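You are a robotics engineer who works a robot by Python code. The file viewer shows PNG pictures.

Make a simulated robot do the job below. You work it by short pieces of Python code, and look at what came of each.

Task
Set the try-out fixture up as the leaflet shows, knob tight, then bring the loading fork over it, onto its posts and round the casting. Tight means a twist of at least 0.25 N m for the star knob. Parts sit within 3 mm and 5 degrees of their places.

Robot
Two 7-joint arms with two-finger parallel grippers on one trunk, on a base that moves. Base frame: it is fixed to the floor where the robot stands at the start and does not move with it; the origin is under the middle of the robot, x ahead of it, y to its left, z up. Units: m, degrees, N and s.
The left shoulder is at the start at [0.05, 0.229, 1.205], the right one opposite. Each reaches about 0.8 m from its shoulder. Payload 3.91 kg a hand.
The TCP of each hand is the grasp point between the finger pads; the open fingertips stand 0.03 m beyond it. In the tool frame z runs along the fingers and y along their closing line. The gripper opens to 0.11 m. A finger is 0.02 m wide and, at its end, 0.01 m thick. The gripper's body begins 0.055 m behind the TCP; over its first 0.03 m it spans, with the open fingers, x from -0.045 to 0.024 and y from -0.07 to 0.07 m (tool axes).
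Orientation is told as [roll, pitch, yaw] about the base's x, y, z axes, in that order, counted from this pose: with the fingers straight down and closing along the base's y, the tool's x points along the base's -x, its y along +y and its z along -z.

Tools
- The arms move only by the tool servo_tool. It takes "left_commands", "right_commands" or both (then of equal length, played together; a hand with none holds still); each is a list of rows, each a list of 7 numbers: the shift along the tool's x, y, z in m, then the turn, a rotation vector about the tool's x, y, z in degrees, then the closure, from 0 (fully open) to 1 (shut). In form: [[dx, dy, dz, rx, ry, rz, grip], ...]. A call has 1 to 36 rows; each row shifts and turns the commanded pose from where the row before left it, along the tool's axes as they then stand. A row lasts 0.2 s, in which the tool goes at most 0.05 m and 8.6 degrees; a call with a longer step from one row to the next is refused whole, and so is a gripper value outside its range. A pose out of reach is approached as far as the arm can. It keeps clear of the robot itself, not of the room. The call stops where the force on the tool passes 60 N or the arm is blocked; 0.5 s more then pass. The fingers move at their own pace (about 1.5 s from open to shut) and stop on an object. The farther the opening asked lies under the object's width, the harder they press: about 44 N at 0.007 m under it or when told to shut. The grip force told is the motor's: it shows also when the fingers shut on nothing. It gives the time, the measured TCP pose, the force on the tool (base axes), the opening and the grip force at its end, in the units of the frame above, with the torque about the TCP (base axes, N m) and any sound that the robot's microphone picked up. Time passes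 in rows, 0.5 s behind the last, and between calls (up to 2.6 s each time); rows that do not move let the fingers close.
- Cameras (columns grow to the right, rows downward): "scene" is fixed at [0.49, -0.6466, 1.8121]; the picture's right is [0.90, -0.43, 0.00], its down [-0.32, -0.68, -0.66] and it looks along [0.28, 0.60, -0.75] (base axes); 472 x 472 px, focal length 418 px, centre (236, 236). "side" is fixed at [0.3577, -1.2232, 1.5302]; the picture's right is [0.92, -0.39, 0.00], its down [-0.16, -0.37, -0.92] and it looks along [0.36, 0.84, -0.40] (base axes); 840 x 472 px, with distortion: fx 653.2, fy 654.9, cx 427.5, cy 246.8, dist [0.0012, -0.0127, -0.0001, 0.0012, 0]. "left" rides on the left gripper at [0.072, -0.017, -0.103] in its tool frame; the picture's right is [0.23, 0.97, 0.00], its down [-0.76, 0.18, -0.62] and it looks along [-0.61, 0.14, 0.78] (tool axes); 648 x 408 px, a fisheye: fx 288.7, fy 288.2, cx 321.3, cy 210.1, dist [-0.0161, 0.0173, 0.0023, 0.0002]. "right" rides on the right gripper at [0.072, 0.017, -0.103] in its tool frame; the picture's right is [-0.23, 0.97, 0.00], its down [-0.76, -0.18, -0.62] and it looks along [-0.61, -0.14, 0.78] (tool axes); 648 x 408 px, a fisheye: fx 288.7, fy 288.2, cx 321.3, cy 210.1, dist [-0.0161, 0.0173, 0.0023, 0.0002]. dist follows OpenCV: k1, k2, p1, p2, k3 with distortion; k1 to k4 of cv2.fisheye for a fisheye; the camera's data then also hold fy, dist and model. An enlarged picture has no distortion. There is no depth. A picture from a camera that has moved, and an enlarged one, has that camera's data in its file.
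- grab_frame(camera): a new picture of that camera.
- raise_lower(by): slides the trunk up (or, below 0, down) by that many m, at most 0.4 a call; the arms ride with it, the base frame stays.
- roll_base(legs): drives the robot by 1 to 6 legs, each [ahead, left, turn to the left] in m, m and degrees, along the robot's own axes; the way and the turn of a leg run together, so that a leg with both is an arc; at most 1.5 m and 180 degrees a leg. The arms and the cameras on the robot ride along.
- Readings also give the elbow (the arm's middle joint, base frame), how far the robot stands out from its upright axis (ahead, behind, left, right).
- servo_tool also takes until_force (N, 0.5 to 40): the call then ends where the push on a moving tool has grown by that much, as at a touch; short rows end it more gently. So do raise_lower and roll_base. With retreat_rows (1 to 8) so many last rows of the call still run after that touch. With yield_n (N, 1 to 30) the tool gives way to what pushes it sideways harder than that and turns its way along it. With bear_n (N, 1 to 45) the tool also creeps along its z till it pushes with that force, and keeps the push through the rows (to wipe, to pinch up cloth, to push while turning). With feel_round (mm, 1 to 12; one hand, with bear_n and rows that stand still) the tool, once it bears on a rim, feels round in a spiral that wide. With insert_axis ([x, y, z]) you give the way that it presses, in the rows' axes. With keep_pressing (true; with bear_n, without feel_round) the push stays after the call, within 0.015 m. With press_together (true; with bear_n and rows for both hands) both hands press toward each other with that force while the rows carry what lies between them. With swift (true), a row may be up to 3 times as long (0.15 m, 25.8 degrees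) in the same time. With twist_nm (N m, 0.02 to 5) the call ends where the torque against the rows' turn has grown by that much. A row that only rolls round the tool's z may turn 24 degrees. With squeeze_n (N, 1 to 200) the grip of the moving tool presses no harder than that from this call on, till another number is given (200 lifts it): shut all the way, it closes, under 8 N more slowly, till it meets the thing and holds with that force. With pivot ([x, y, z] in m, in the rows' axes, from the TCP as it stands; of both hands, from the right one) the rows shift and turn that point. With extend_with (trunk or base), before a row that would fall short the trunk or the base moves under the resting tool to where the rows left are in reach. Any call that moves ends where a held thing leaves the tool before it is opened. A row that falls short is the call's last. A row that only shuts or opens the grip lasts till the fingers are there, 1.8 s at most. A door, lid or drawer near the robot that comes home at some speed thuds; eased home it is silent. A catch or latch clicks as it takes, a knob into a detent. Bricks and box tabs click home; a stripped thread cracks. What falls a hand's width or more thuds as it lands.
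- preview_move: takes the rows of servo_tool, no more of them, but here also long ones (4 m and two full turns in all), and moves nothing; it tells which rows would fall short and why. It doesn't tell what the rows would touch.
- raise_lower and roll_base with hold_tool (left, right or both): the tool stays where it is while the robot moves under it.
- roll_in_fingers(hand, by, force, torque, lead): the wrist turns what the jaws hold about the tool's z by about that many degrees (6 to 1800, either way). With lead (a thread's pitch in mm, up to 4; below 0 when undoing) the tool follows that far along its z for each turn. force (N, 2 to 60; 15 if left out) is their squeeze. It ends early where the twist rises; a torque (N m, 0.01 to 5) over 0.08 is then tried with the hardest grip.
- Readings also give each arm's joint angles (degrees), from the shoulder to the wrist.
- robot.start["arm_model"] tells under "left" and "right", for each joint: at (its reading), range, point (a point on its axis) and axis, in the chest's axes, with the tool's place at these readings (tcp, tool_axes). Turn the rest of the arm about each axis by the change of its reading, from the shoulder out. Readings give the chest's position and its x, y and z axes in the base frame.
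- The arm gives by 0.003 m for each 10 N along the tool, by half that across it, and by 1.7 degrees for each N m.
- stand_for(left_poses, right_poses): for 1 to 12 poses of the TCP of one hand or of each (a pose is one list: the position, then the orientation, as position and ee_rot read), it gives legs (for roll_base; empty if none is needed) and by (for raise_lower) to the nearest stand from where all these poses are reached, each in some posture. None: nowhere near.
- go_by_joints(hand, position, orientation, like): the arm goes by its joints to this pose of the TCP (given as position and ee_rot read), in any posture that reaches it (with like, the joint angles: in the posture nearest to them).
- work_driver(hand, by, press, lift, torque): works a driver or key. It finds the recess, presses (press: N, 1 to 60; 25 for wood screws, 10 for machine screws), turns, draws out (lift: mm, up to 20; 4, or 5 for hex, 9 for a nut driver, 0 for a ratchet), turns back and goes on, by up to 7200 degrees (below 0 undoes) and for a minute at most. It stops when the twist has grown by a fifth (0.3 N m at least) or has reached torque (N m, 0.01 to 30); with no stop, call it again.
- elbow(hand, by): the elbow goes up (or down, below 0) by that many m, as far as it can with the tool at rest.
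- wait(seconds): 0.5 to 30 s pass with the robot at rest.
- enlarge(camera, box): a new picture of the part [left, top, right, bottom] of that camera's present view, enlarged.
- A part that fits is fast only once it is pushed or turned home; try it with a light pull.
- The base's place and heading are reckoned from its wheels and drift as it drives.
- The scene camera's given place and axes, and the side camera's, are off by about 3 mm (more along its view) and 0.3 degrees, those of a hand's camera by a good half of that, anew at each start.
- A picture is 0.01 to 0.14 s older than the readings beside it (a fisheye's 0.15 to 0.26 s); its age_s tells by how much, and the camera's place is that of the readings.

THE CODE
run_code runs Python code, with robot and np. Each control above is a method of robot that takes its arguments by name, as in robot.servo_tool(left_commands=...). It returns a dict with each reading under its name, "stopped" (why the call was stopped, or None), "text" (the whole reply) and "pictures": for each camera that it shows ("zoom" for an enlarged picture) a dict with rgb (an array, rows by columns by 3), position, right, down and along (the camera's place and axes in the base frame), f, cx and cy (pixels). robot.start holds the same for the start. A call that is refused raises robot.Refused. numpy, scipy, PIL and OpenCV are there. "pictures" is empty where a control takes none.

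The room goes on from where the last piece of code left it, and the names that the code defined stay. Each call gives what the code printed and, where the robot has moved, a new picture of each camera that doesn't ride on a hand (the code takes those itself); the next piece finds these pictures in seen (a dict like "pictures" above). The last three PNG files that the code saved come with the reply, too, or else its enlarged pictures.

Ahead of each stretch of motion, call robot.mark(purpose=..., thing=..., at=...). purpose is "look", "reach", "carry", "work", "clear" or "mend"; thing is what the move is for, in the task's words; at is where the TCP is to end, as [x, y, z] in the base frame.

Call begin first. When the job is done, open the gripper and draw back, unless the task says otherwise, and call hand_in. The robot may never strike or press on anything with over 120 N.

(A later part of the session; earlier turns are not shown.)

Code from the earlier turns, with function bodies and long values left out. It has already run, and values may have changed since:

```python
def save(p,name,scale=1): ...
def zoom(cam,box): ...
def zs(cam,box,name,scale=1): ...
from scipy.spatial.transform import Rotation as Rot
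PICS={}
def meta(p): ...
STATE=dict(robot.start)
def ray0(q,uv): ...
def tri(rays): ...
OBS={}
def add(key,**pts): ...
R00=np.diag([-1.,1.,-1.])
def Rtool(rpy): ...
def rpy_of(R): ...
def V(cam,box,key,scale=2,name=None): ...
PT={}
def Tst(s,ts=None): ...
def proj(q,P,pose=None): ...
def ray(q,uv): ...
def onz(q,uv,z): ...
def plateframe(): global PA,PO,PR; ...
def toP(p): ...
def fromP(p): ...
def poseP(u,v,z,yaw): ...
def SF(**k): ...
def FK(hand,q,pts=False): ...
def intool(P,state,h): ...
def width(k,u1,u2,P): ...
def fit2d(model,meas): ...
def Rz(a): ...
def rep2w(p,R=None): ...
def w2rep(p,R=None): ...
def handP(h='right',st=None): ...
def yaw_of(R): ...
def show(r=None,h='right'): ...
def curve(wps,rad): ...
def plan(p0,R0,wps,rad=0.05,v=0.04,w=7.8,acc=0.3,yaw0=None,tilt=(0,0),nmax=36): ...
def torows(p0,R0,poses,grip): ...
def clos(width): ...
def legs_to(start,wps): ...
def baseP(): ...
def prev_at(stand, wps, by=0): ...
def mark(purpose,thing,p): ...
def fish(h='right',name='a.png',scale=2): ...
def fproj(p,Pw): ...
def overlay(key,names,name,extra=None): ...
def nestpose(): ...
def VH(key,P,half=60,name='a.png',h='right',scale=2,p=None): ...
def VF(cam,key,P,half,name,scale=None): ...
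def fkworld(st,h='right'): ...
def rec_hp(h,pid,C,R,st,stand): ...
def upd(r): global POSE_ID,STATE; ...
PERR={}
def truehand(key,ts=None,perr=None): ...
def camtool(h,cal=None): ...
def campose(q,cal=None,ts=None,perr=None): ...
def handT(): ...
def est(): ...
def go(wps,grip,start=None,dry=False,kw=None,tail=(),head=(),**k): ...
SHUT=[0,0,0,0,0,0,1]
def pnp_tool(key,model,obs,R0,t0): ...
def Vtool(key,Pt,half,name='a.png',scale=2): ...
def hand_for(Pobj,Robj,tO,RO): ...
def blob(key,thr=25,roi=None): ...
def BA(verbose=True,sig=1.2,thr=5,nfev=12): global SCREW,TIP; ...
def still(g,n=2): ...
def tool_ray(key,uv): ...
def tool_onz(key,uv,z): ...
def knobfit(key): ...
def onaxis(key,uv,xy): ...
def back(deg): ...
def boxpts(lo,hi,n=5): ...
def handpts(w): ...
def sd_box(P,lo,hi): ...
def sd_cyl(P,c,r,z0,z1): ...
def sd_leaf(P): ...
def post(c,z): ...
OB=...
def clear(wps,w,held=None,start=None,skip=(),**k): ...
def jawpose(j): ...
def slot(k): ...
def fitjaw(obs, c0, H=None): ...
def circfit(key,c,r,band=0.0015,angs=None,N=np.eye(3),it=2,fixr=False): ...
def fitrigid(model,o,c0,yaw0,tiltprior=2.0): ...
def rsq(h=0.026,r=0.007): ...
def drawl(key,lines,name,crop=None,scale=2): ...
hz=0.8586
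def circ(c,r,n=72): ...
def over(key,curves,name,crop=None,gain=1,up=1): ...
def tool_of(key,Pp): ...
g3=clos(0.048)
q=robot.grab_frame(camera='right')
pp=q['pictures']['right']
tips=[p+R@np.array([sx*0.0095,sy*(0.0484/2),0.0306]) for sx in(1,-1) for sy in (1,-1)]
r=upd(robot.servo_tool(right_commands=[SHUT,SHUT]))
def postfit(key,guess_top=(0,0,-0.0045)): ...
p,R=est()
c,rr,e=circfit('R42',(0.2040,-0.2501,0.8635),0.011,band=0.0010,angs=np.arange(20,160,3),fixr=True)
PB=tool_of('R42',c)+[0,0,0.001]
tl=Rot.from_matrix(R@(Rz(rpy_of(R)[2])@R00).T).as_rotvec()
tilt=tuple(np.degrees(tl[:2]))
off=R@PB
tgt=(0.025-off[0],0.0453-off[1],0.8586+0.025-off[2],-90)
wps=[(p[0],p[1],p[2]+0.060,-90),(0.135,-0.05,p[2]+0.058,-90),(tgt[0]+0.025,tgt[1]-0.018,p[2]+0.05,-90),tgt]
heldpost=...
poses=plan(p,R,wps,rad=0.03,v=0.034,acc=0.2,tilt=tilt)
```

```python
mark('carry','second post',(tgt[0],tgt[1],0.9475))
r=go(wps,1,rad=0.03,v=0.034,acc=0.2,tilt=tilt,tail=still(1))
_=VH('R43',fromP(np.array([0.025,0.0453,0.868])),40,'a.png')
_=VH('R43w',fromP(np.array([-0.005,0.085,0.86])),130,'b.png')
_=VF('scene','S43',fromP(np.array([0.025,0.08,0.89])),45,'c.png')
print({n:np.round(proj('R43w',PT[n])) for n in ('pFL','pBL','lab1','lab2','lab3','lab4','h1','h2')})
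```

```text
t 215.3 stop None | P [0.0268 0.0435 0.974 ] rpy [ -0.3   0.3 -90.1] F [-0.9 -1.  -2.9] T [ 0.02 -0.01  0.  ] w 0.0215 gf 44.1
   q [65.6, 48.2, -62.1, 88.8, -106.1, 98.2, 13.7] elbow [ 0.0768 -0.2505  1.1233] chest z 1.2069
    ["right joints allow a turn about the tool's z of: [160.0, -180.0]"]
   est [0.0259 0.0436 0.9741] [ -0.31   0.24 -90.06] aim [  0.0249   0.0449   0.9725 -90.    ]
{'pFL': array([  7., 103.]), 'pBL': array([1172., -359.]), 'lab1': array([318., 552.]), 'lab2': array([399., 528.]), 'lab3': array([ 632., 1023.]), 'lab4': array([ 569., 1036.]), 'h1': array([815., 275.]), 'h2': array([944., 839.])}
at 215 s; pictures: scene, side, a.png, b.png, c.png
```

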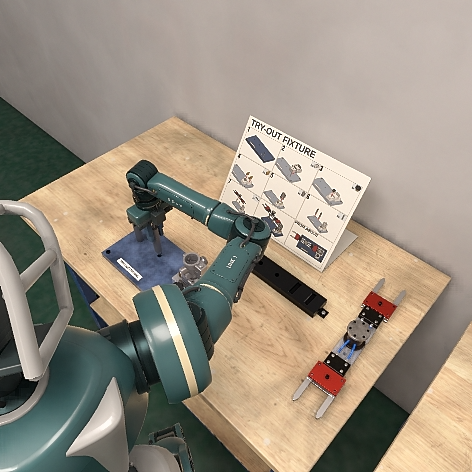

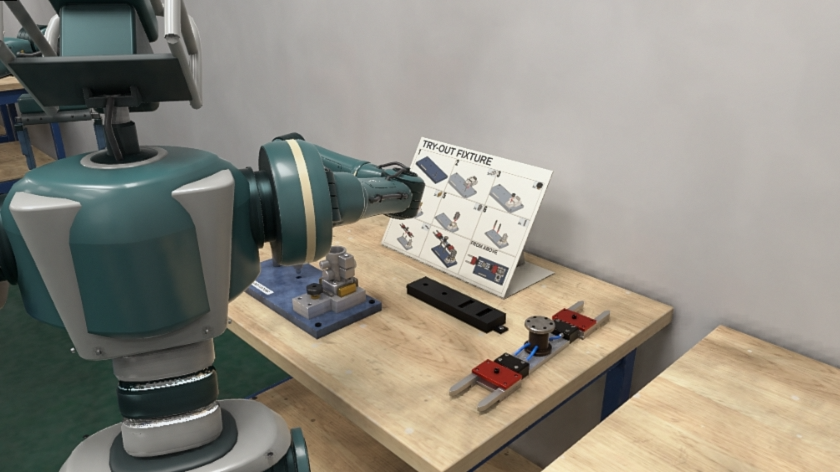

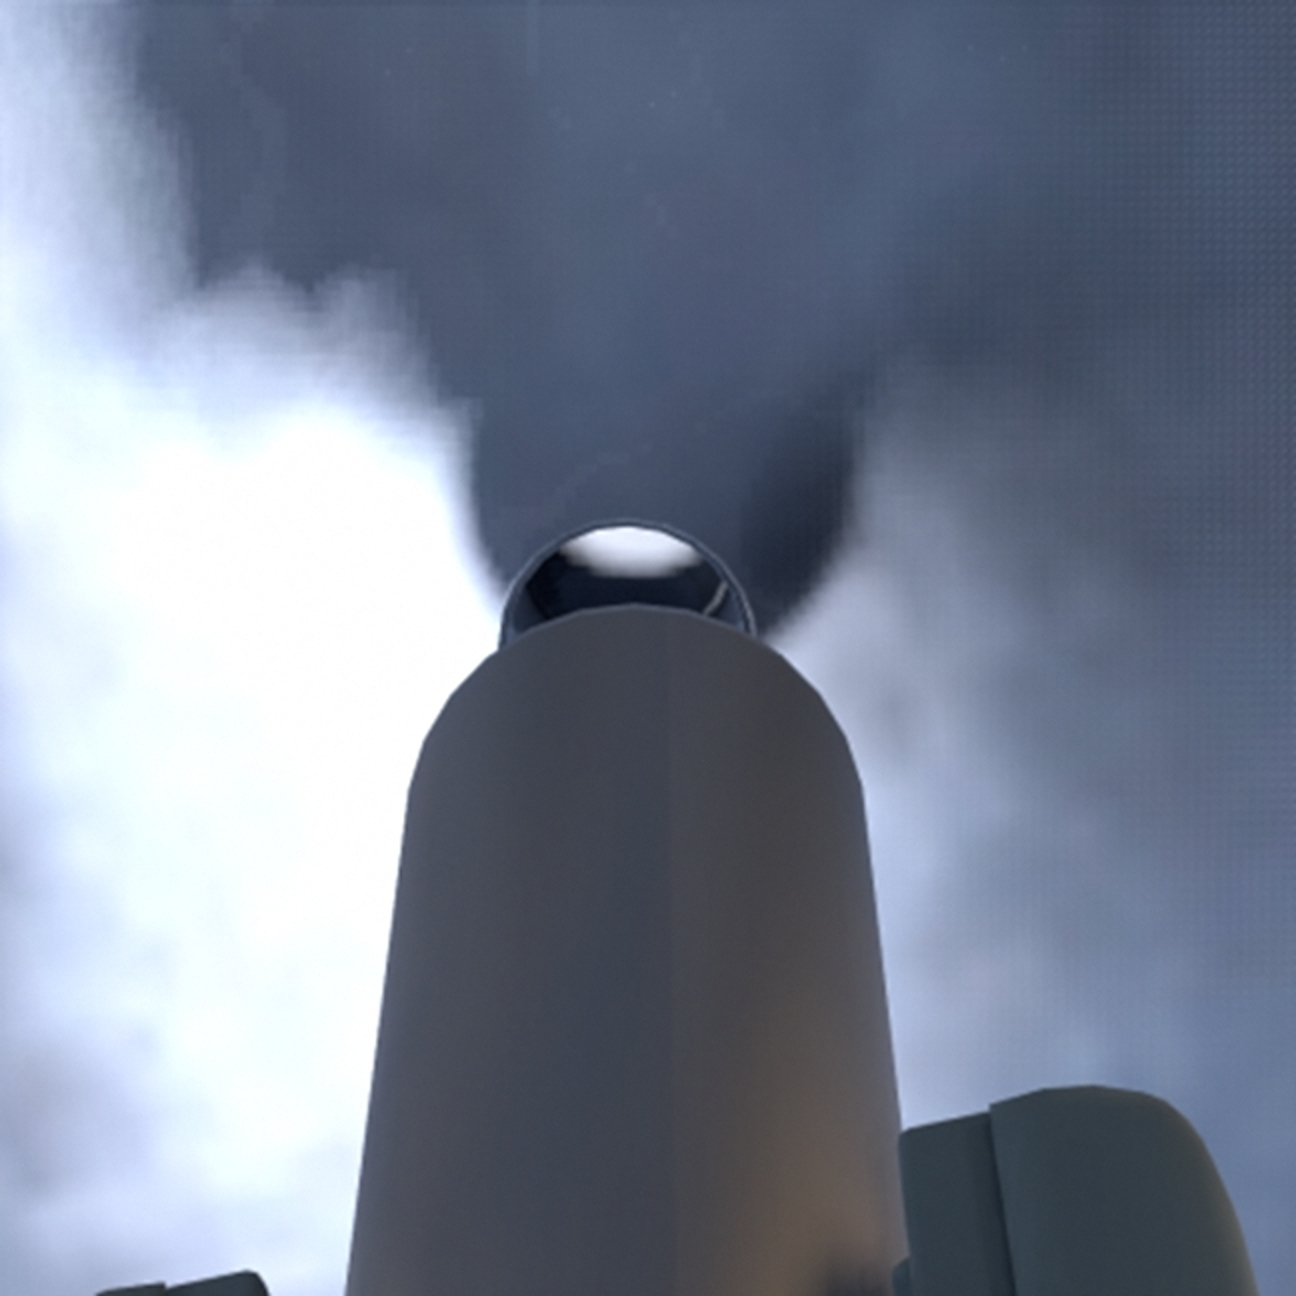

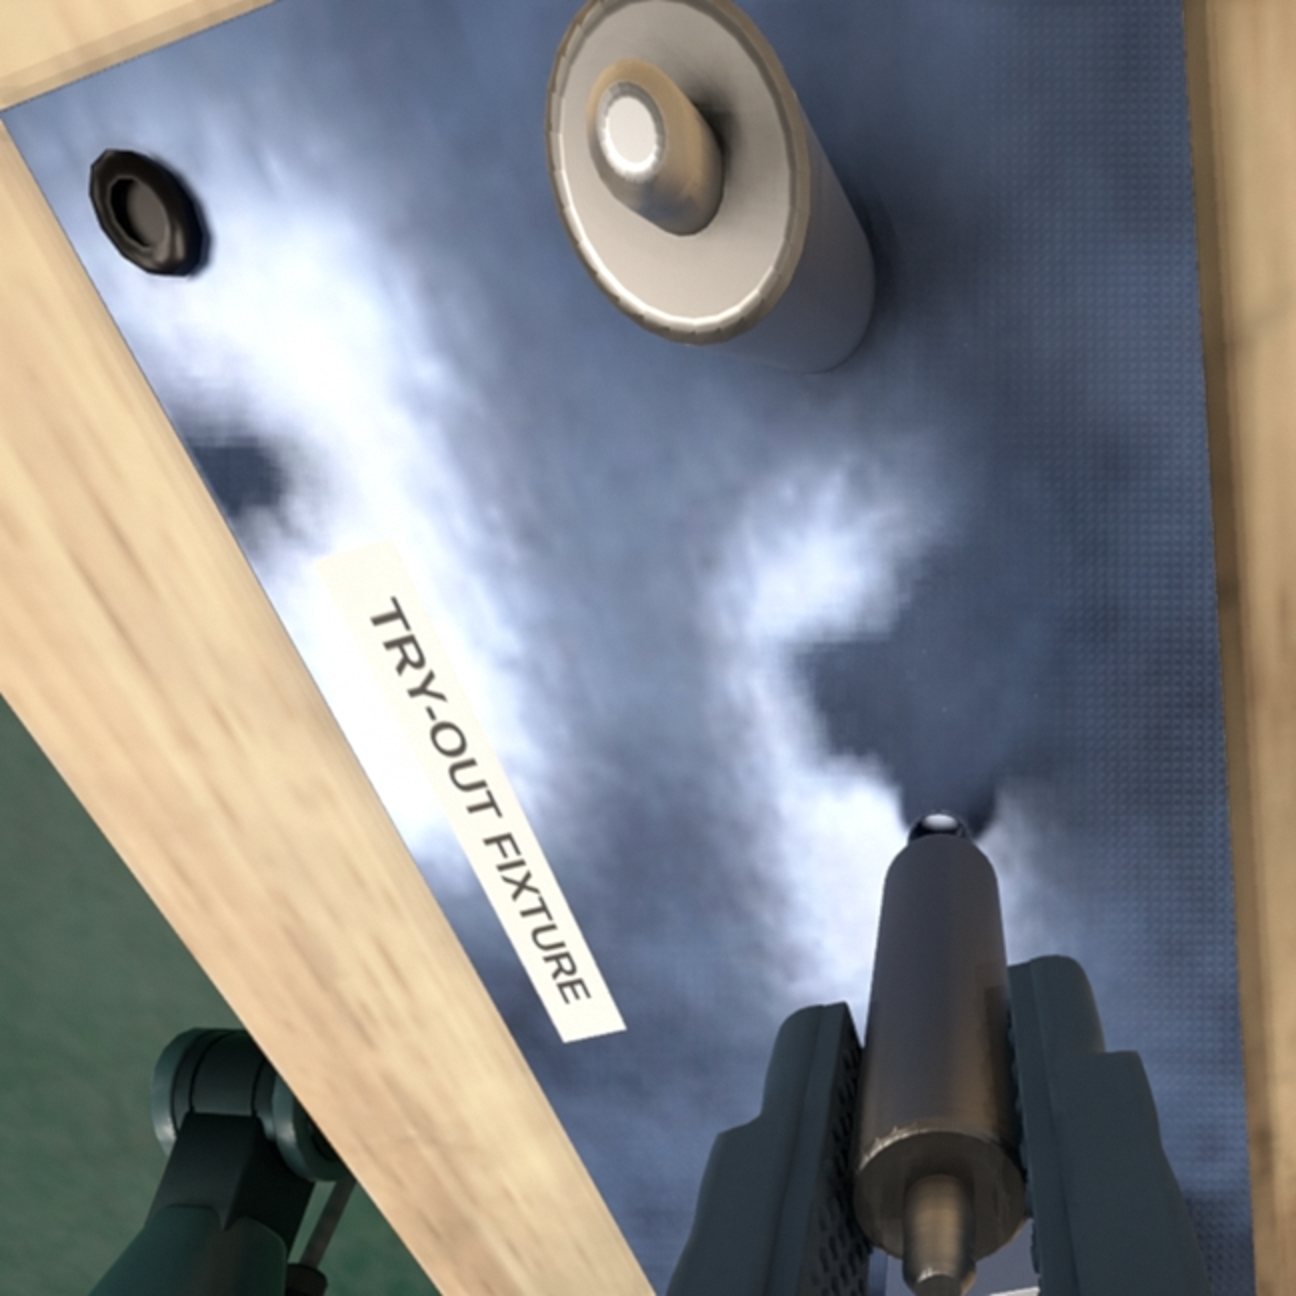

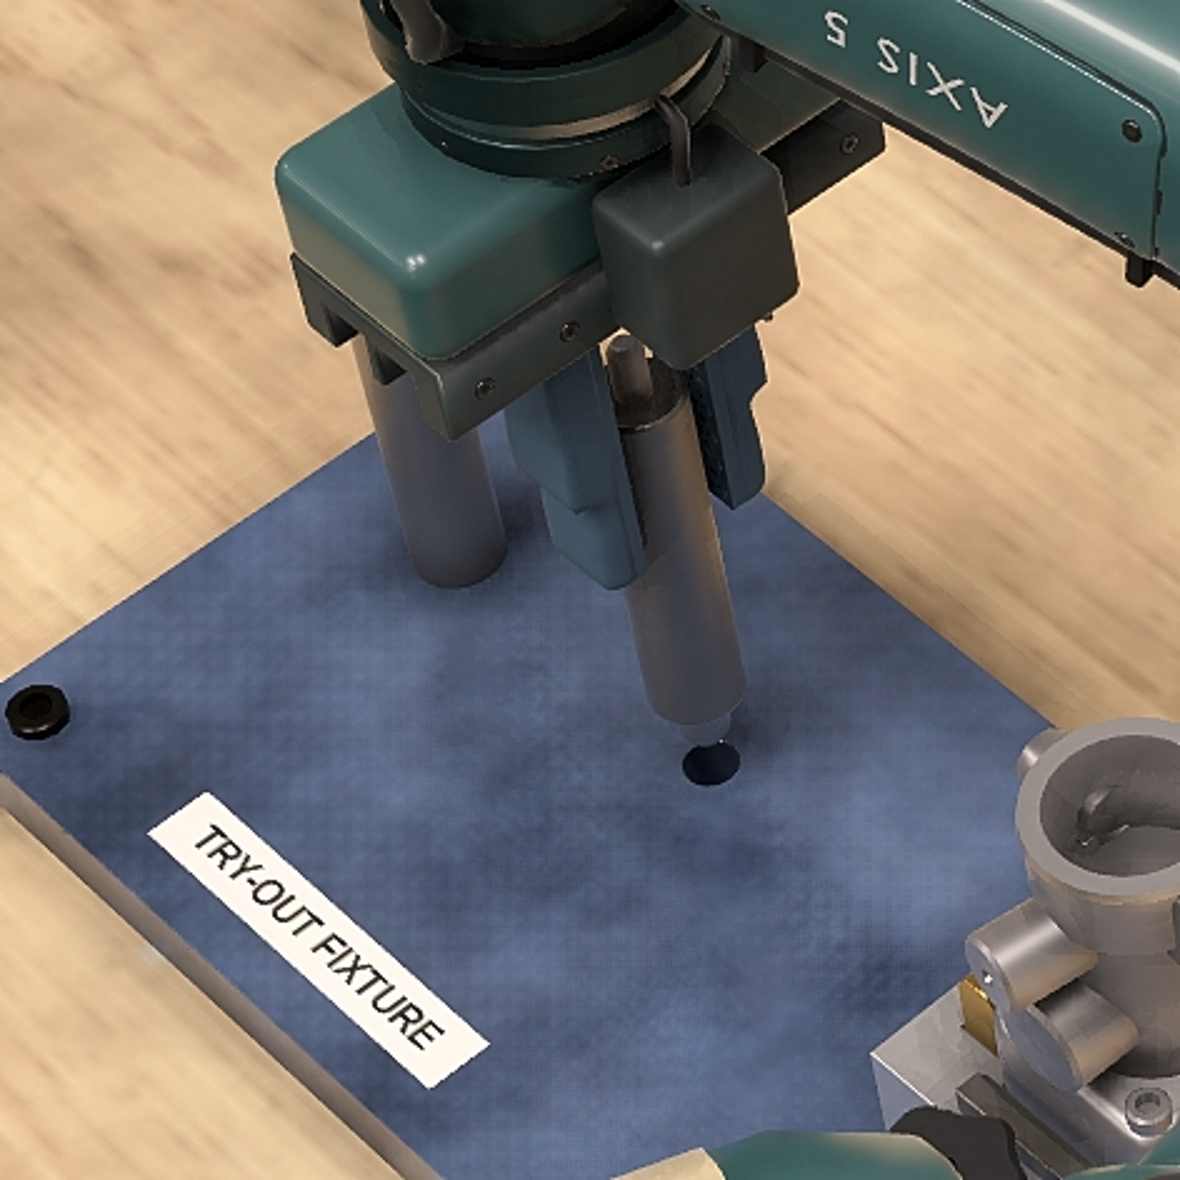

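```python
add('R43w',pFL=(0,112),lab1=(312,562),lab2=(393,538),lab3=(627,1028),lab4=(564,1042),Q1=(631,133)); PICS['R43w']['sig']=2
add('S41',Q1=(433,292),h2=(776,838),pFL=(10,797),pBL=(607,395),lab1=(212,909),lab2=(272,867),lab3=(553,1120),lab4=(494,1165))
BA()
p,R=est(); print(p,rpy_of(R)); print('Q1',toP(PT['Q1']),'h2',toP(PT['h2']))
c,rr,e=circfit('R43',(0.025,0.0453,hz),0.0062,band=0.0010,angs=np.arange(10,170,3)); print('hole',c,rr,e)
b=p+R@PB; print('post bottom by model',b)
c2,rr,e=circfit('R43',b+[0,0,0.001],0.011,band=0.0012,angs=np.arange(10,170,3),fixr=True); print('post',c2,rr,e,tool_of('R43',c2))
over('R43',[(circ(c,0.0062),'red'),(circ(c2,0.011),'lime')],'a.png',crop=(380,440,920,920),gain=1.6,up=2)
over('S43',[(circ((0.025,0.0453,hz),0.0064,24),'red'),(circ(c2,0.011,24),'lime'),(circ(c2-[0,0,0.012],0.006,24),'yellow')],'b.png',crop=(600,600,820,820),gain=1.8,up=5)
```

```text
cost 189.6 rms 0.91 tip [0.0095 0.0008 0.0306] TS [ 0.0023 -0.0171 -0.0001] right [ 0.1 -0.8  2.9] [-0.02 -0.06  0.16]
('right', 36) true-cam [0.36 0.13 0.19] [-0.033 -0.002 -0.019] true-tcp [-0.31  0.11 -0.52]
('right', 38) true-cam [-0.42 -0.6  -0.86] [ 0.018  0.023 -0.042] true-tcp [-0.76  0.05  0.82]
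('right', 43) true-cam [ 0.96  0.97 -0.53] [ 0.047 -0.011 -0.035] true-tcp [-0.74  0.46 -0.3 ]
[(('j2b', 'S_jaw'), array([-4.9, -1.9]))]
[0.0264 0.0443 0.9737] [ -0.2893   0.2452 -90.0878]
Q1 [0.0248 0.135  0.9701] h2 [0.025  0.0452 0.8588]
hole [0.0249 0.0445 0.8586] 0.006895753003506154 6.745750006551454e-05
post bottom by model [0.0258 0.045  0.8848]
post [0.0258 0.0451 0.8858] 0.011 4.4369347832163945e-05 [ 0.0004 -0.0001  0.0879]
at 215 s; pictures: a.png, b.png
```

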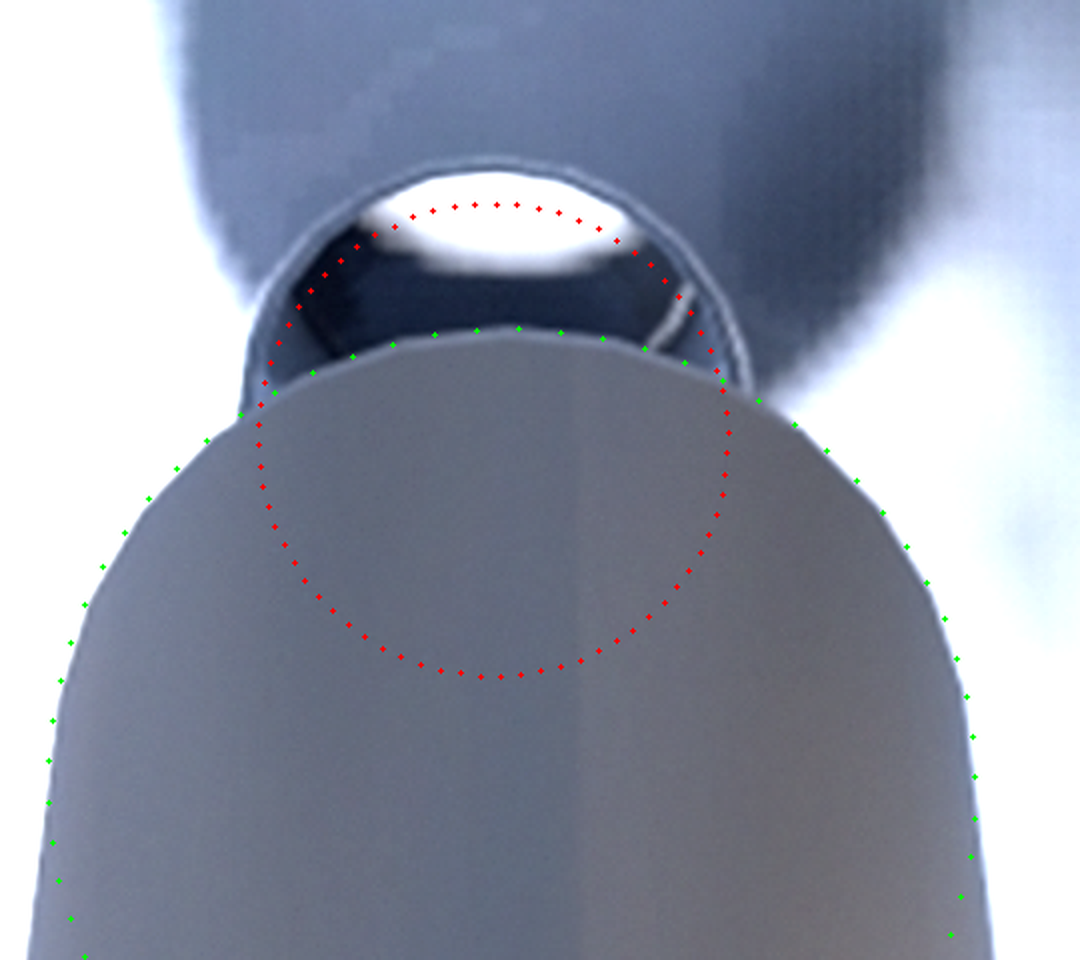

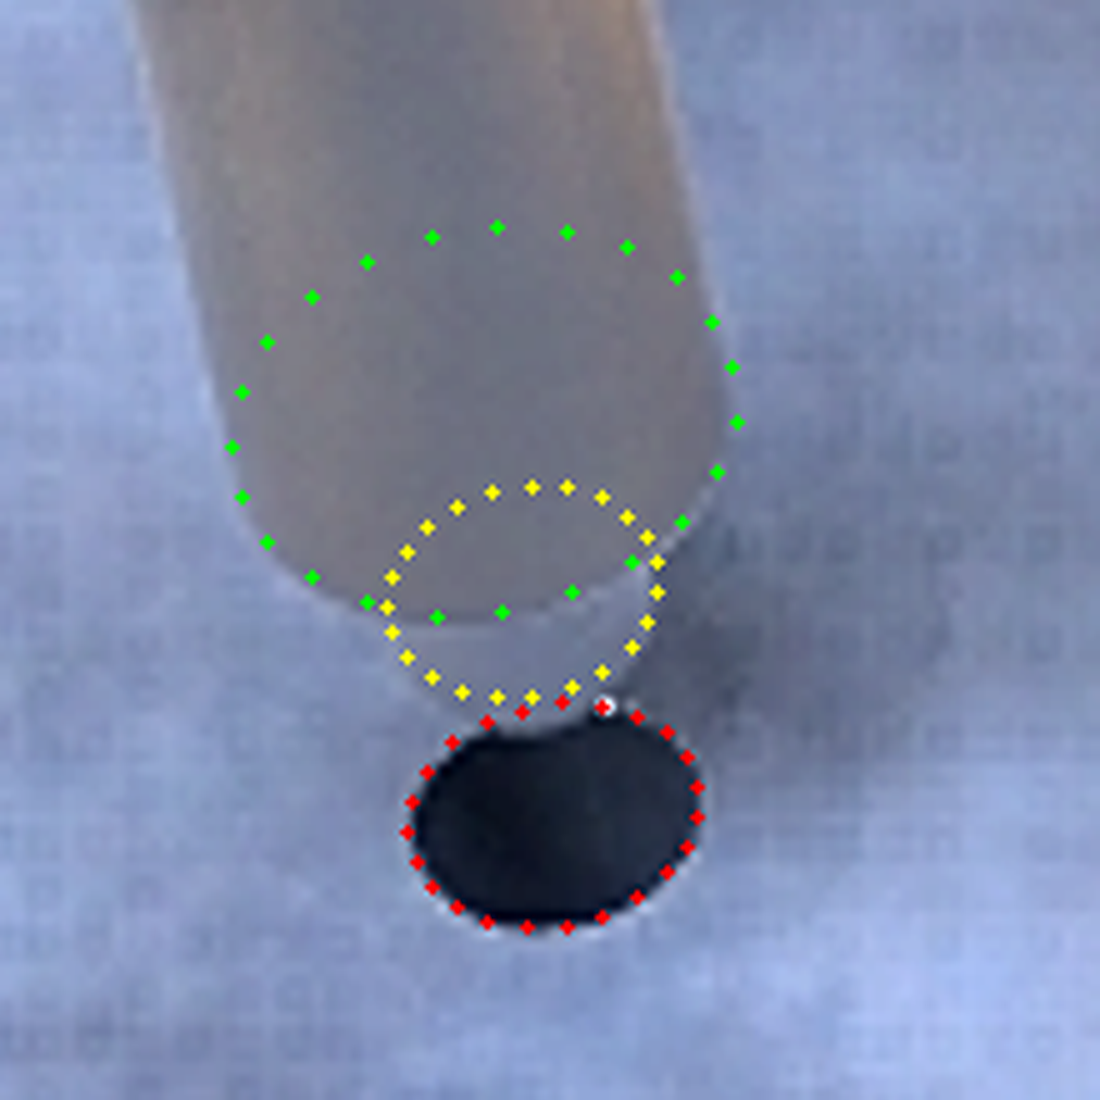

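```python
Rt=Rot.from_rotvec(np.radians([tilt[0],tilt[1],0])).as_matrix()@Rz(-90.1)@R00
off=Rt@np.array([0.0004,-0.0001,0.0889])
tgt=(0.0252-off[0],0.0452-off[1],0.9452,-90.1); print(tgt)
mark('carry','second post',(tgt[0],tgt[1],0.9475))
wps=[(tgt[0],tgt[1],p[2]-0.007,-90.1),tgt]
poses=plan(p,R,wps,v=0.0042,acc=0.5,rad=0.003,tilt=tilt)
print(np.round([x[0]+x[1]@np.array([0.0004,-0.0001,0.0889]) for x in poses],4))
r=go(wps,1,v=0.0042,acc=0.5,rad=0.003,tilt=tilt,kw=dict(until_force=7))
_=VH('R44',fromP(np.array([0.025,0.0453,0.868])),40,'a.png')
_=VF('scene','S44',fromP(np.array([0.025,0.08,0.89])),45,'c.png')
```

```text
(np.float64(0.025094069929946873), np.float64(0.044669671985021406), 0.9452, -90.1)
[[0.0256 0.0451 0.8836]
 [0.0252 0.0453 0.8805]
 [0.0249 0.0453 0.8766]
 [0.025  0.0453 0.8726]
 [0.0251 0.0452 0.8686]
 [0.0252 0.0452 0.8646]
 [0.0252 0.0452 0.8607]
 [0.0252 0.0452 0.8575]
 [0.0252 0.0452 0.8563]]
t 217.4 stop None | P [0.0241 0.0467 0.9459] rpy [  0.2    0.   -90.12] F [ 2.1 -3.6  1.3] T [-0.07  0.07 -0.03] w 0.0215 gf 43.4
   q [63.4, 47.6, -63.4, 87.9, -108.1, 95.4, 13.5] elbow [ 0.0727 -0.2509  1.1171] chest z 1.207
    ["right joints allow a turn about the tool's z of: [170.0, -180.0]", 'heard: snap']
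   est [0.024  0.0457 0.9466] [  0.22  -0.03 -90.14] aim [  0.0251   0.0447   0.9452 -90.1   ]
at 217 s; pictures: scene, side, a.png, c.png
```

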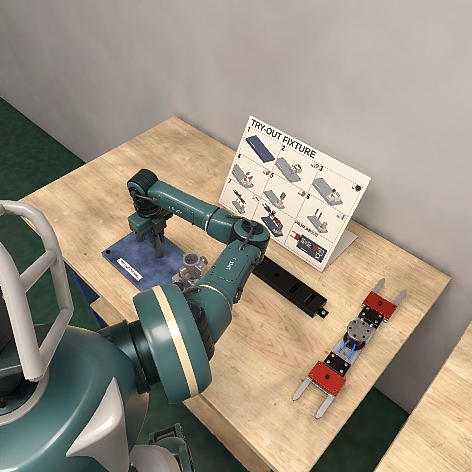

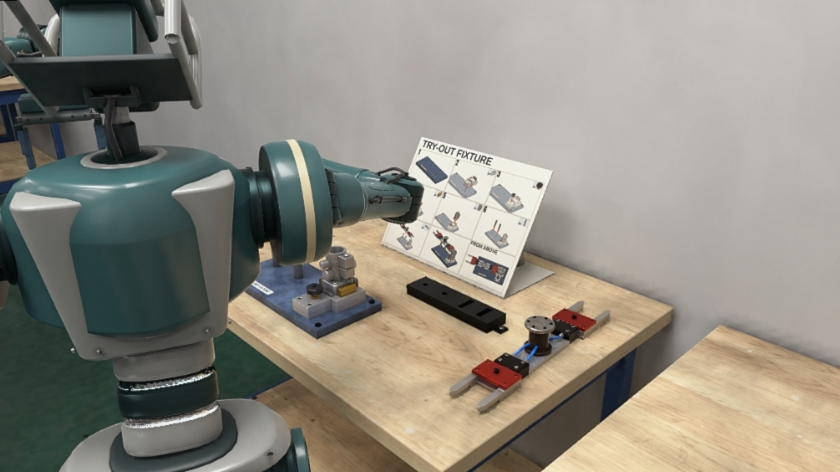

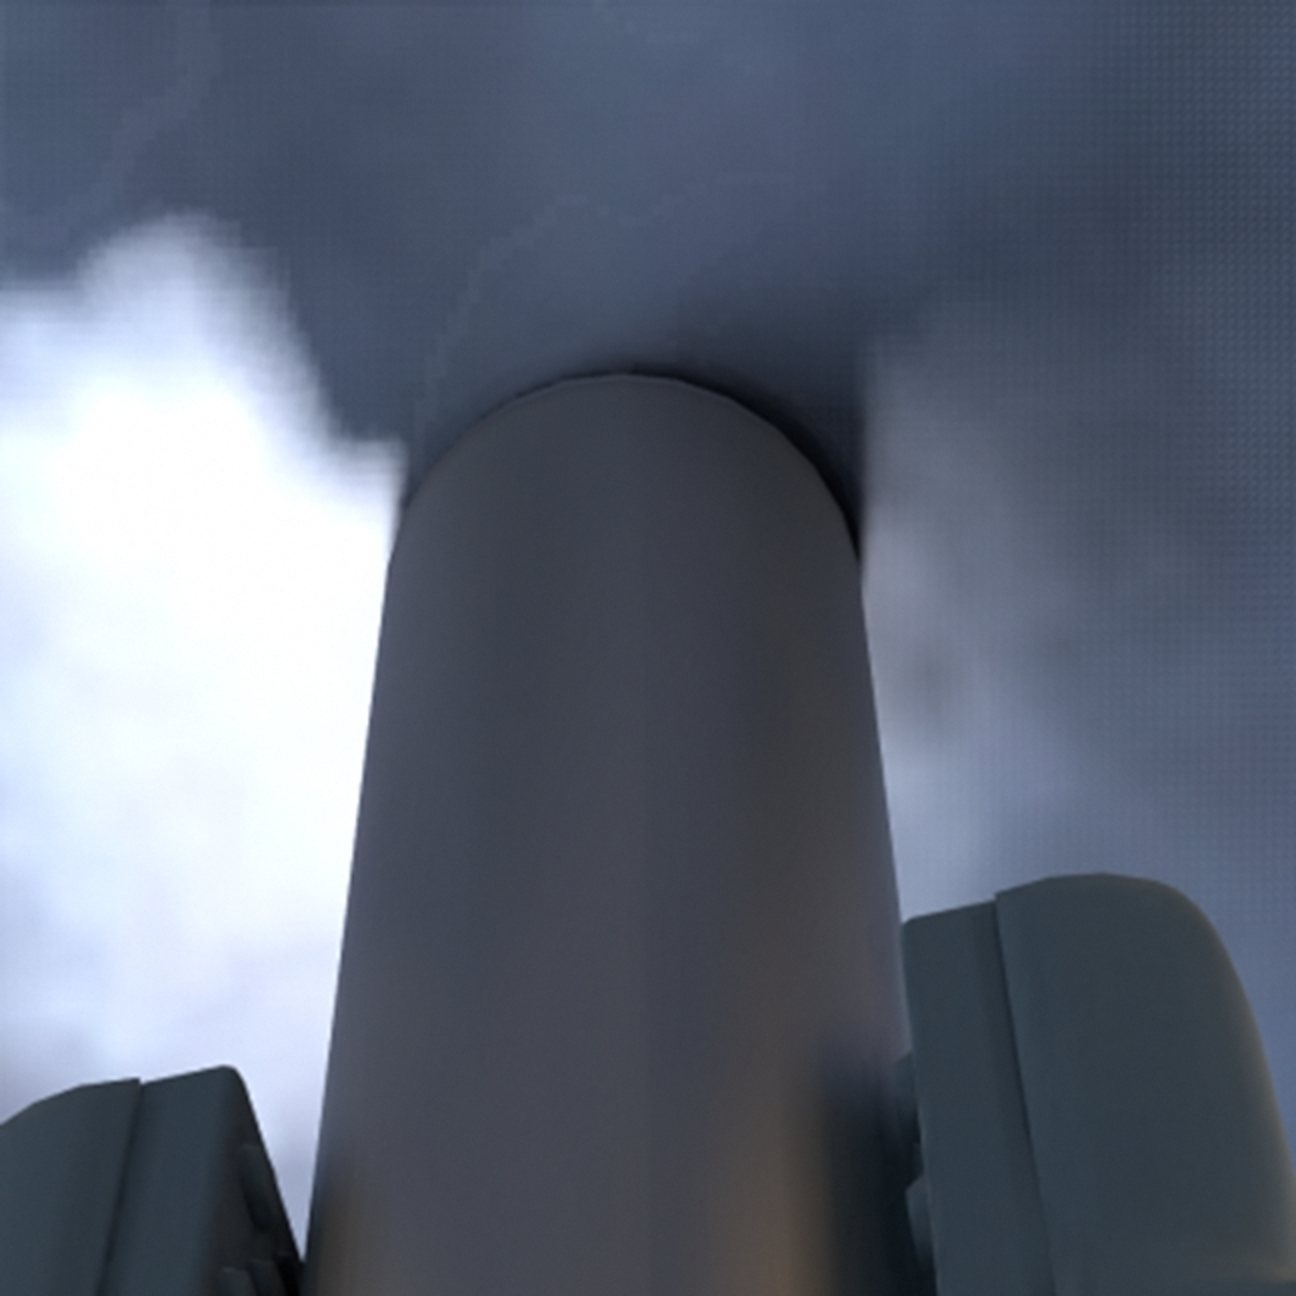

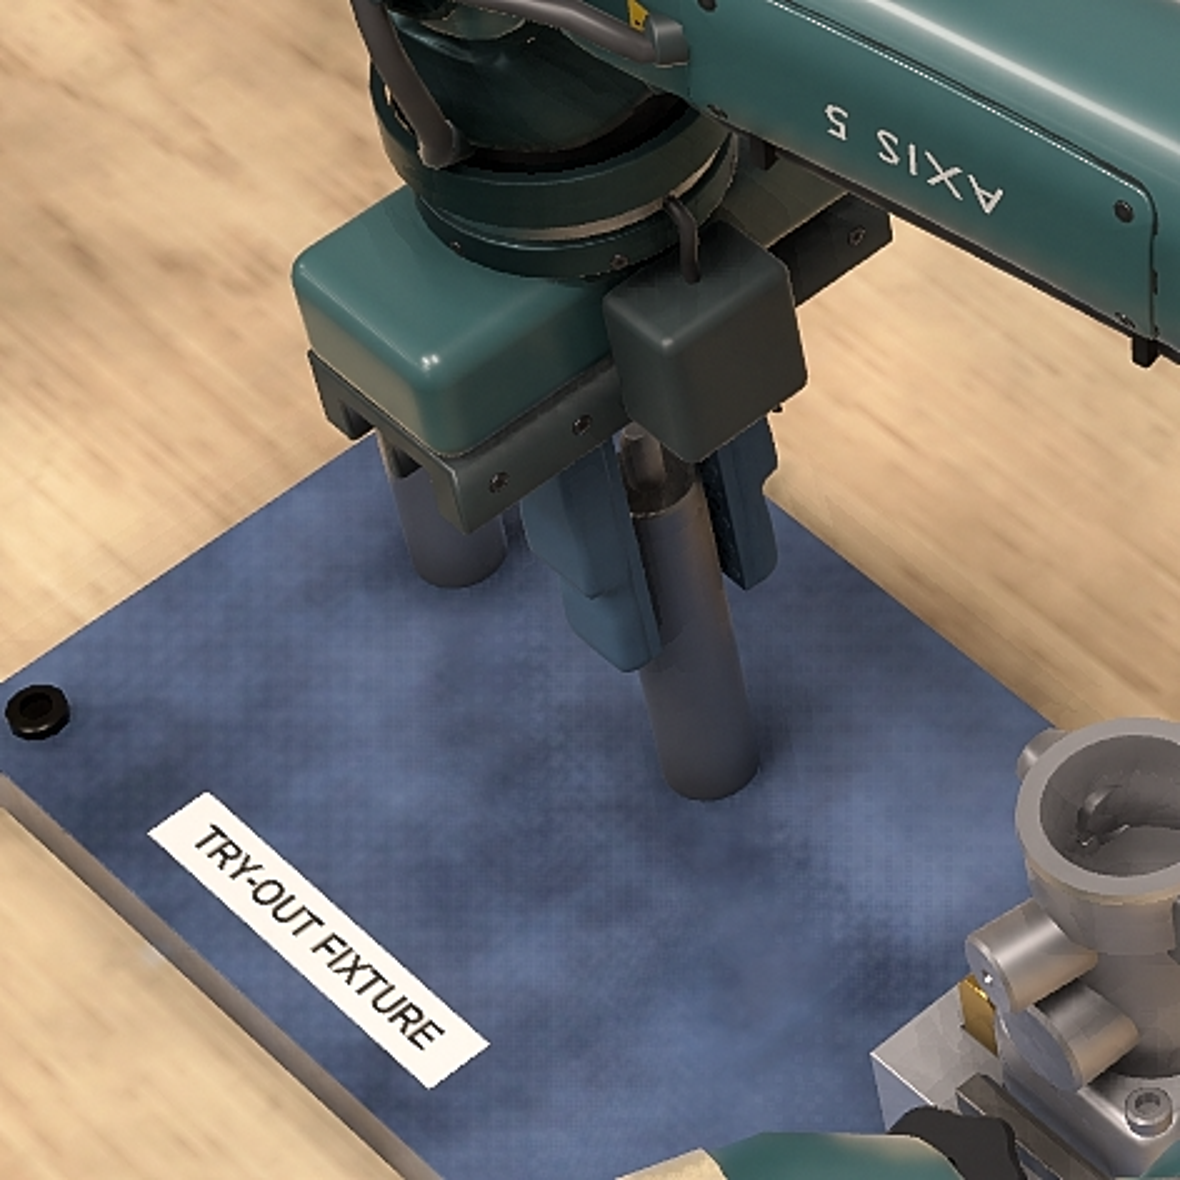

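```python
OB['post2']=post((0.025,0.0452),0.8586)
_=VF('side','D44f',fromP(np.array([0.187,-0.5175,0.87])),95,'a.png')
_=VF('scene','S44f',fromP(np.array([0.187,-0.5175,0.86])),78,'b.png')
for n in ['fa1','fa2','fa3','fa4','fb1','fb2','fb3','fb4','fc1','fc2','fc3','fc4','fd1','fd3','fd4','g1','g2','g3','g4','g5','g6','fh1','ft1','ft2','ft3','ft4']:
    print(n,toP(PT[n]),np.round(proj('S44f',PT[n])),list(OBS[n]))
print('left',toP(rep2w(STATE['left_position'])),toP(rep2w(STATE['left_elbow'])))
print(STATE['text'])
```

```text
fa1 [ 0.0715 -0.4916  0.864 ] [320. 777.] ['D_fork', 'S_fork', 'L_fork']
fa2 [ 0.0396 -0.4936  0.8639] [265. 853.] ['D_fork', 'S_fork', 'L_fork']
fa3 [ 0.043  -0.5554  0.8639] [437. 981.] ['D_fork', 'S_fork', 'L_fork']
fa4 [ 0.0748 -0.5538  0.8641] [492. 902.] ['D_fork', 'S_fork', 'L_fork']
fb1 [ 0.1108 -0.5026  0.8673] [423. 709.] ['D_fork', 'S_fork', 'L_fork']
fb2 [ 0.09   -0.5038  0.8671] [388. 757.] ['D_fork', 'S_fork', 'L_fork']
fb3 [ 0.092  -0.5398  0.8673] [488. 828.] ['D_fork', 'S_fork', 'L_fork']
fb4 [ 0.113  -0.5384  0.8671] [522. 778.] ['D_fork', 'S_fork', 'L_fork']
fc1 [ 0.3312 -0.4773  0.8641] [719. 244.] ['D_fork', 'S_fork']
fc2 [ 0.2993 -0.4791  0.864 ] [675. 303.] ['D_fork', 'S_fork']
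fc3 [ 0.3025 -0.5409  0.864 ] [837. 403.] ['D_fork', 'S_fork', 'R10w']
fc4 [ 0.3347 -0.5392  0.864 ] [880. 341.] ['D_fork', 'S_fork', 'R10w']
fd1 [ 0.2814 -0.4932  0.8671] [685. 354.] ['D_fork', 'S_fork']
fd3 [ 0.2626 -0.5304  0.8672] [751. 455.] ['D_fork', 'S_fork']
fd4 [ 0.284  -0.529   0.8667] [780. 413.] ['D_fork', 'S_fork', 'R10w']
g1 [ 0.1962 -0.4979  0.911 ] [587. 458.] ['D_fork', 'S_fork']
g2 [ 0.2079 -0.5153  0.9105] [653. 468.] ['D_fork', 'S_fork']
g3 [ 0.1981 -0.5341  0.911 ] [688. 524.] ['D_fork', 'S_fork']
g4 [ 0.1779 -0.535   0.9104] [656. 569.] ['D_fork', 'S_fork']
g5 [ 0.1662 -0.5177  0.9107] [588. 558.] ['D_fork', 'S_fork']
g6 [ 0.175 -0.499  0.911] [554. 503.] ['D_fork', 'S_fork']
fh1 [ 0.1422 -0.5187  0.8514] [512. 697.] ['D_fork', 'S_fork']
ft1 [-0.0338 -0.4977  0.8573] [ 126. 1043.] ['D_fork', 'S_fork', 'L_fork']
ft2 [-0.0304 -0.5596  0.8573] [ 301. 1182.] ['D_fork', 'S_fork', 'L_fork']
ft3 [ 0.4043 -0.4734  0.8573] [810. 127.] ['D_fork', 'S_fork', 'R10w']
ft4 [ 0.4078 -0.5352  0.8572] [967. 217.] ['D_fork', 'S_fork', 'R10w']
left [-0.3647  0.1855  1.2078] [-0.6451  0.1008  1.3328]
time: 217.4
left_position: [0.2007, 0.1468, 1.2078]
left_ee_rot: [0.0, -0.2, 89.1]
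left_wrist_force: [0.0, -0.2, 0.2]
left_torque: [0.0, 0.0, 0.0]
left_gripper_width: 0.1099
left_grasp_force: 0.1
left_joint angles: [115.9, 26.8, -94.0, 79.6, -68.5, 101.6, -125.7]
left_elbow: [-0.0307, -0.0328, 1.3328]
right_position: [0.6134, 0.1567, 0.9459]
right_ee_rot: [0.2, 0.0, -69.1]
right_wrist_force: [3.3, -2.6, 1.3]
right_torque: [-0.09, 0.04, -0.03]
right_gripper_width: 0.0215
right_grasp_force: 43.4
right_joint angles: [63.4, 47.6, -63.4, 87.9, -108.1, 95.4, 13.5]
right_elbow: [0.7655, -0.1037, 1.1171]
right joints allow a turn about the tool's z of: [170.0, -180.0]
trunk travel left (down, up): [-0.429, 0.074]
robot x, y, heading: [0.3171, -0.3489, 88.9]
stands out: [0.607, 0.295, 0.415, 0.517]
chest position: [0.3179, -0.3486, 1.207]
chest axes: [[0.0162, 0.9999, 0.0002], [-0.9999, 0.0162, 0.0002], [0.0002, -0.0002, 1.0]]
heard: snap
at 217 s; pictures: a.png, b.png
```

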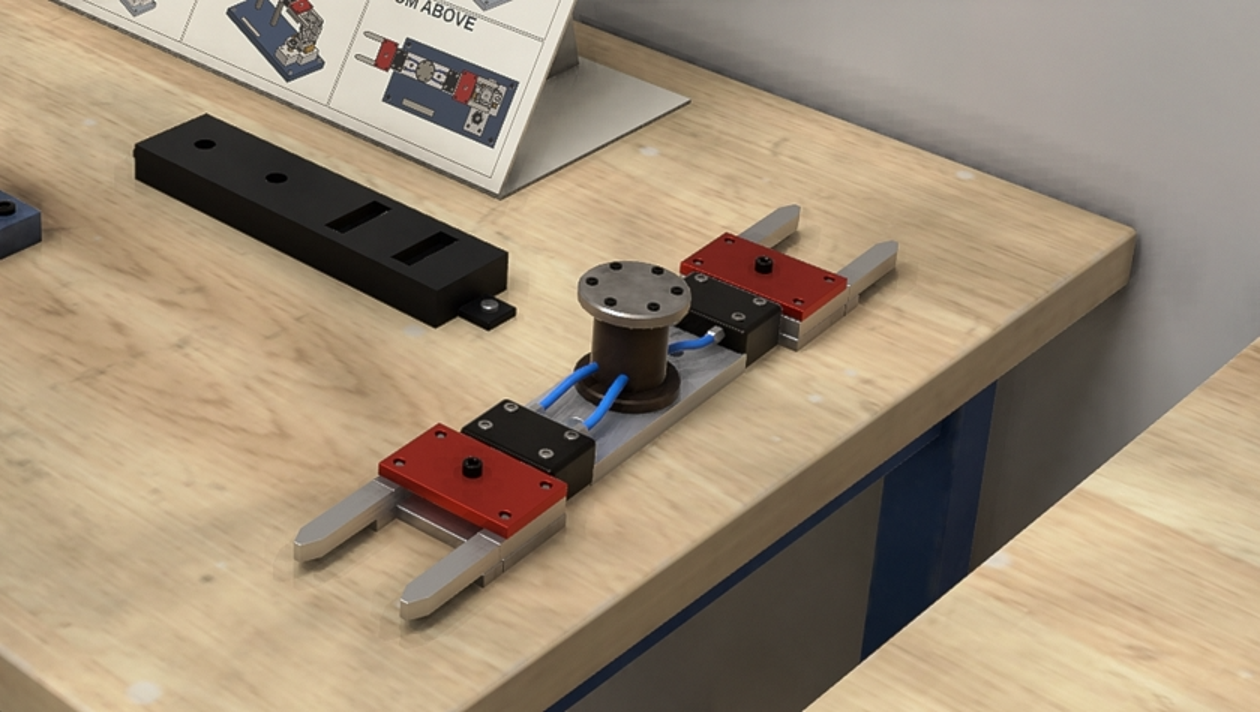

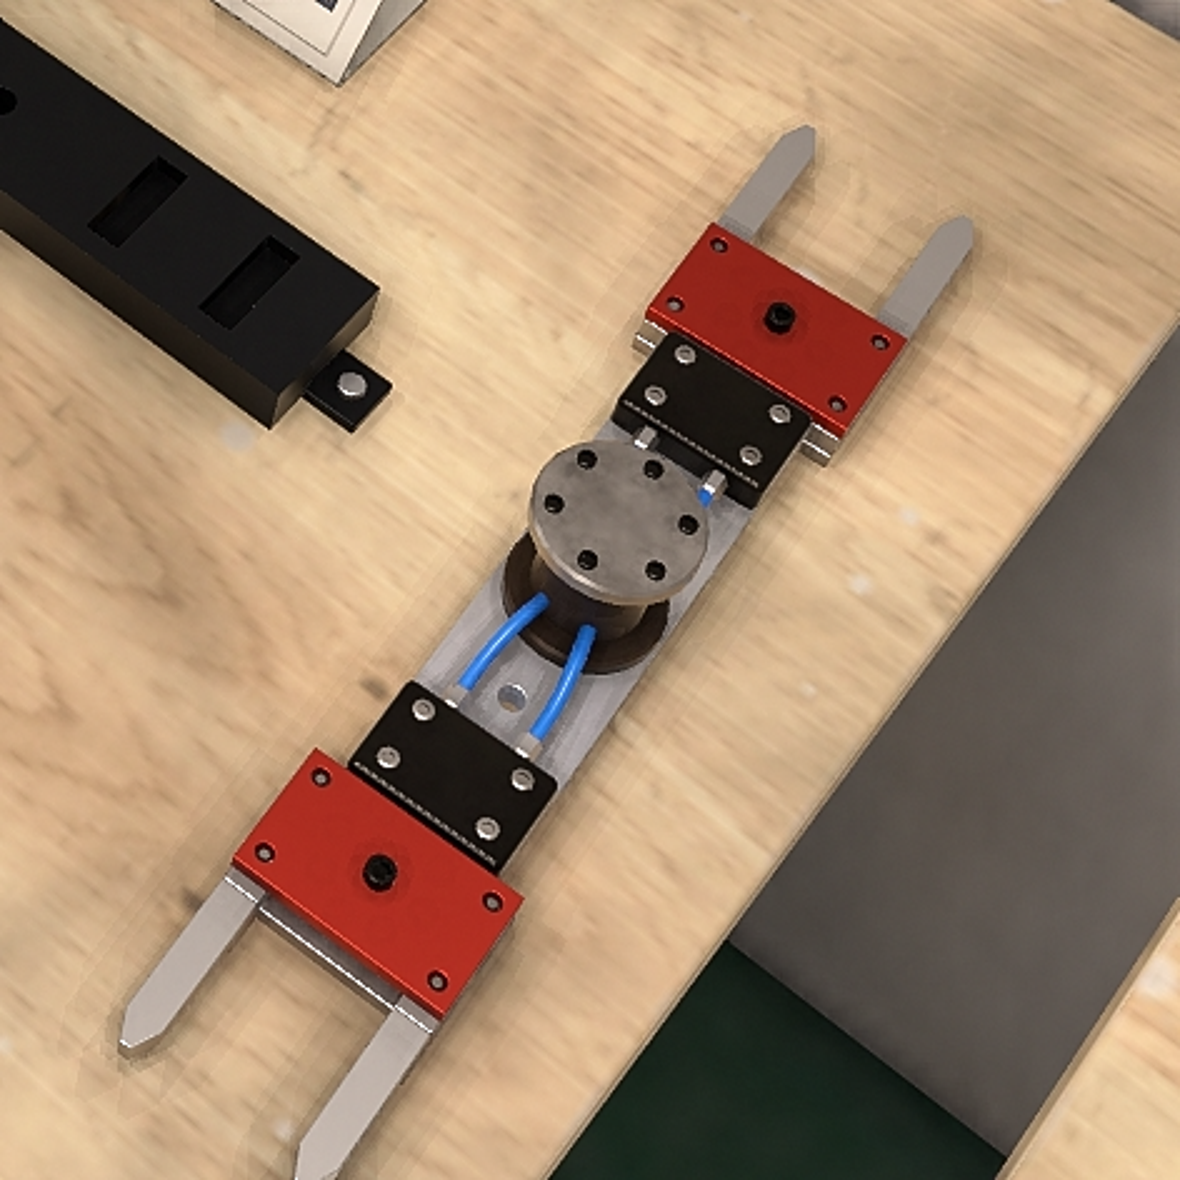

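```python
FC=np.mean([toP(PT[n]) for n in ['fa1','fa2','fa3','fa4','fc1','fc2','fc3','fc4']],0); d=np.mean([toP(PT[n]) for n in ['fc1','fc2','fc3','fc4']],0)-np.mean([toP(PT[n]) for n in ['fa1','fa2','fa3','fa4']],0)
FY=np.degrees(np.arctan2(d[1],d[0])); print(FC,FY)
p,R=est()
yw=FY-180
hov=(FC[0],FC[1],0.965,yw)
wps=[(p[0],p[1],1.05,-90),(0.10,-0.14,1.06,-120),(FC[0]-0.005,FC[1]+0.02,1.03,yw),hov]
clear(wps,0.06,rad=0.04)
g4=clos(0.086)
gf=lambda n:[g3]*4+list(np.linspace(g3,g4,6))+[g4]*(n-10)
poses=plan(p,R,wps,rad=0.04,v=0.042,acc=0.22); print(np.round([np.r_[x[0],rpy_of(x[1])[2]] for x in poses],3))
rows=go(wps,gf,rad=0.04,v=0.042,acc=0.22,dry=True)
# whole-way reach test
def pv(seq):
    p0,R0=est(); poses=[(np.array(s[:3]),Rz(s[3])@R00) for s in seq]
    return robot.preview_move(right_commands=torows(p0,R0,poses,0.5))['text']
print(pv(wps+[(FC[0],FC[1],0.904,yw),(FC[0],FC[1],1.0,yw),(0.13,-0.35,1.08,-150),(0.05,-0.05,1.08,-100),(0.025,0.0903,1.05,-90),(0.025,0.0903,1.018,-90)]))
```

```text
[ 0.1871 -0.5164  0.864 ] 3.1893960323524757
{'hand:post2': (18.1, 0.02), 'hand:fork': (23.0, 0.99)}
[[   0.024    0.046    0.953  -90.127]
 [   0.024    0.046    0.968  -90.107]
 [   0.024    0.046    0.992  -90.076]
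 [   0.025    0.044    1.025  -90.284]
 [   0.035    0.019    1.051  -94.358]
 [   0.05    -0.018    1.053 -100.31 ]
 [   0.065   -0.055    1.055 -106.276]
 [   0.08    -0.092    1.057 -112.242]
 [   0.095   -0.129    1.059 -118.248]
 [   0.106   -0.167    1.058 -124.377]
 [   0.115   -0.206    1.054 -130.561]
 [   0.124   -0.245    1.051 -136.748]
 [   0.133   -0.284    1.048 -142.935]
 [   0.142   -0.323    1.045 -149.121]
 [   0.151   -0.361    1.041 -155.308]
 [   0.16    -0.4      1.038 -161.495]
 [   0.169   -0.439    1.035 -167.681]
 [   0.178   -0.477    1.029 -173.632]
 [   0.183   -0.501    1.008 -176.476]
 [   0.185   -0.51     0.986 -176.811]
 [   0.187   -0.514    0.971 -176.811]
 [   0.187   -0.516    0.965 -176.811]]
22 rows; every row is in reach
every row is in reach
at 217 s; pictures: scene, side
```

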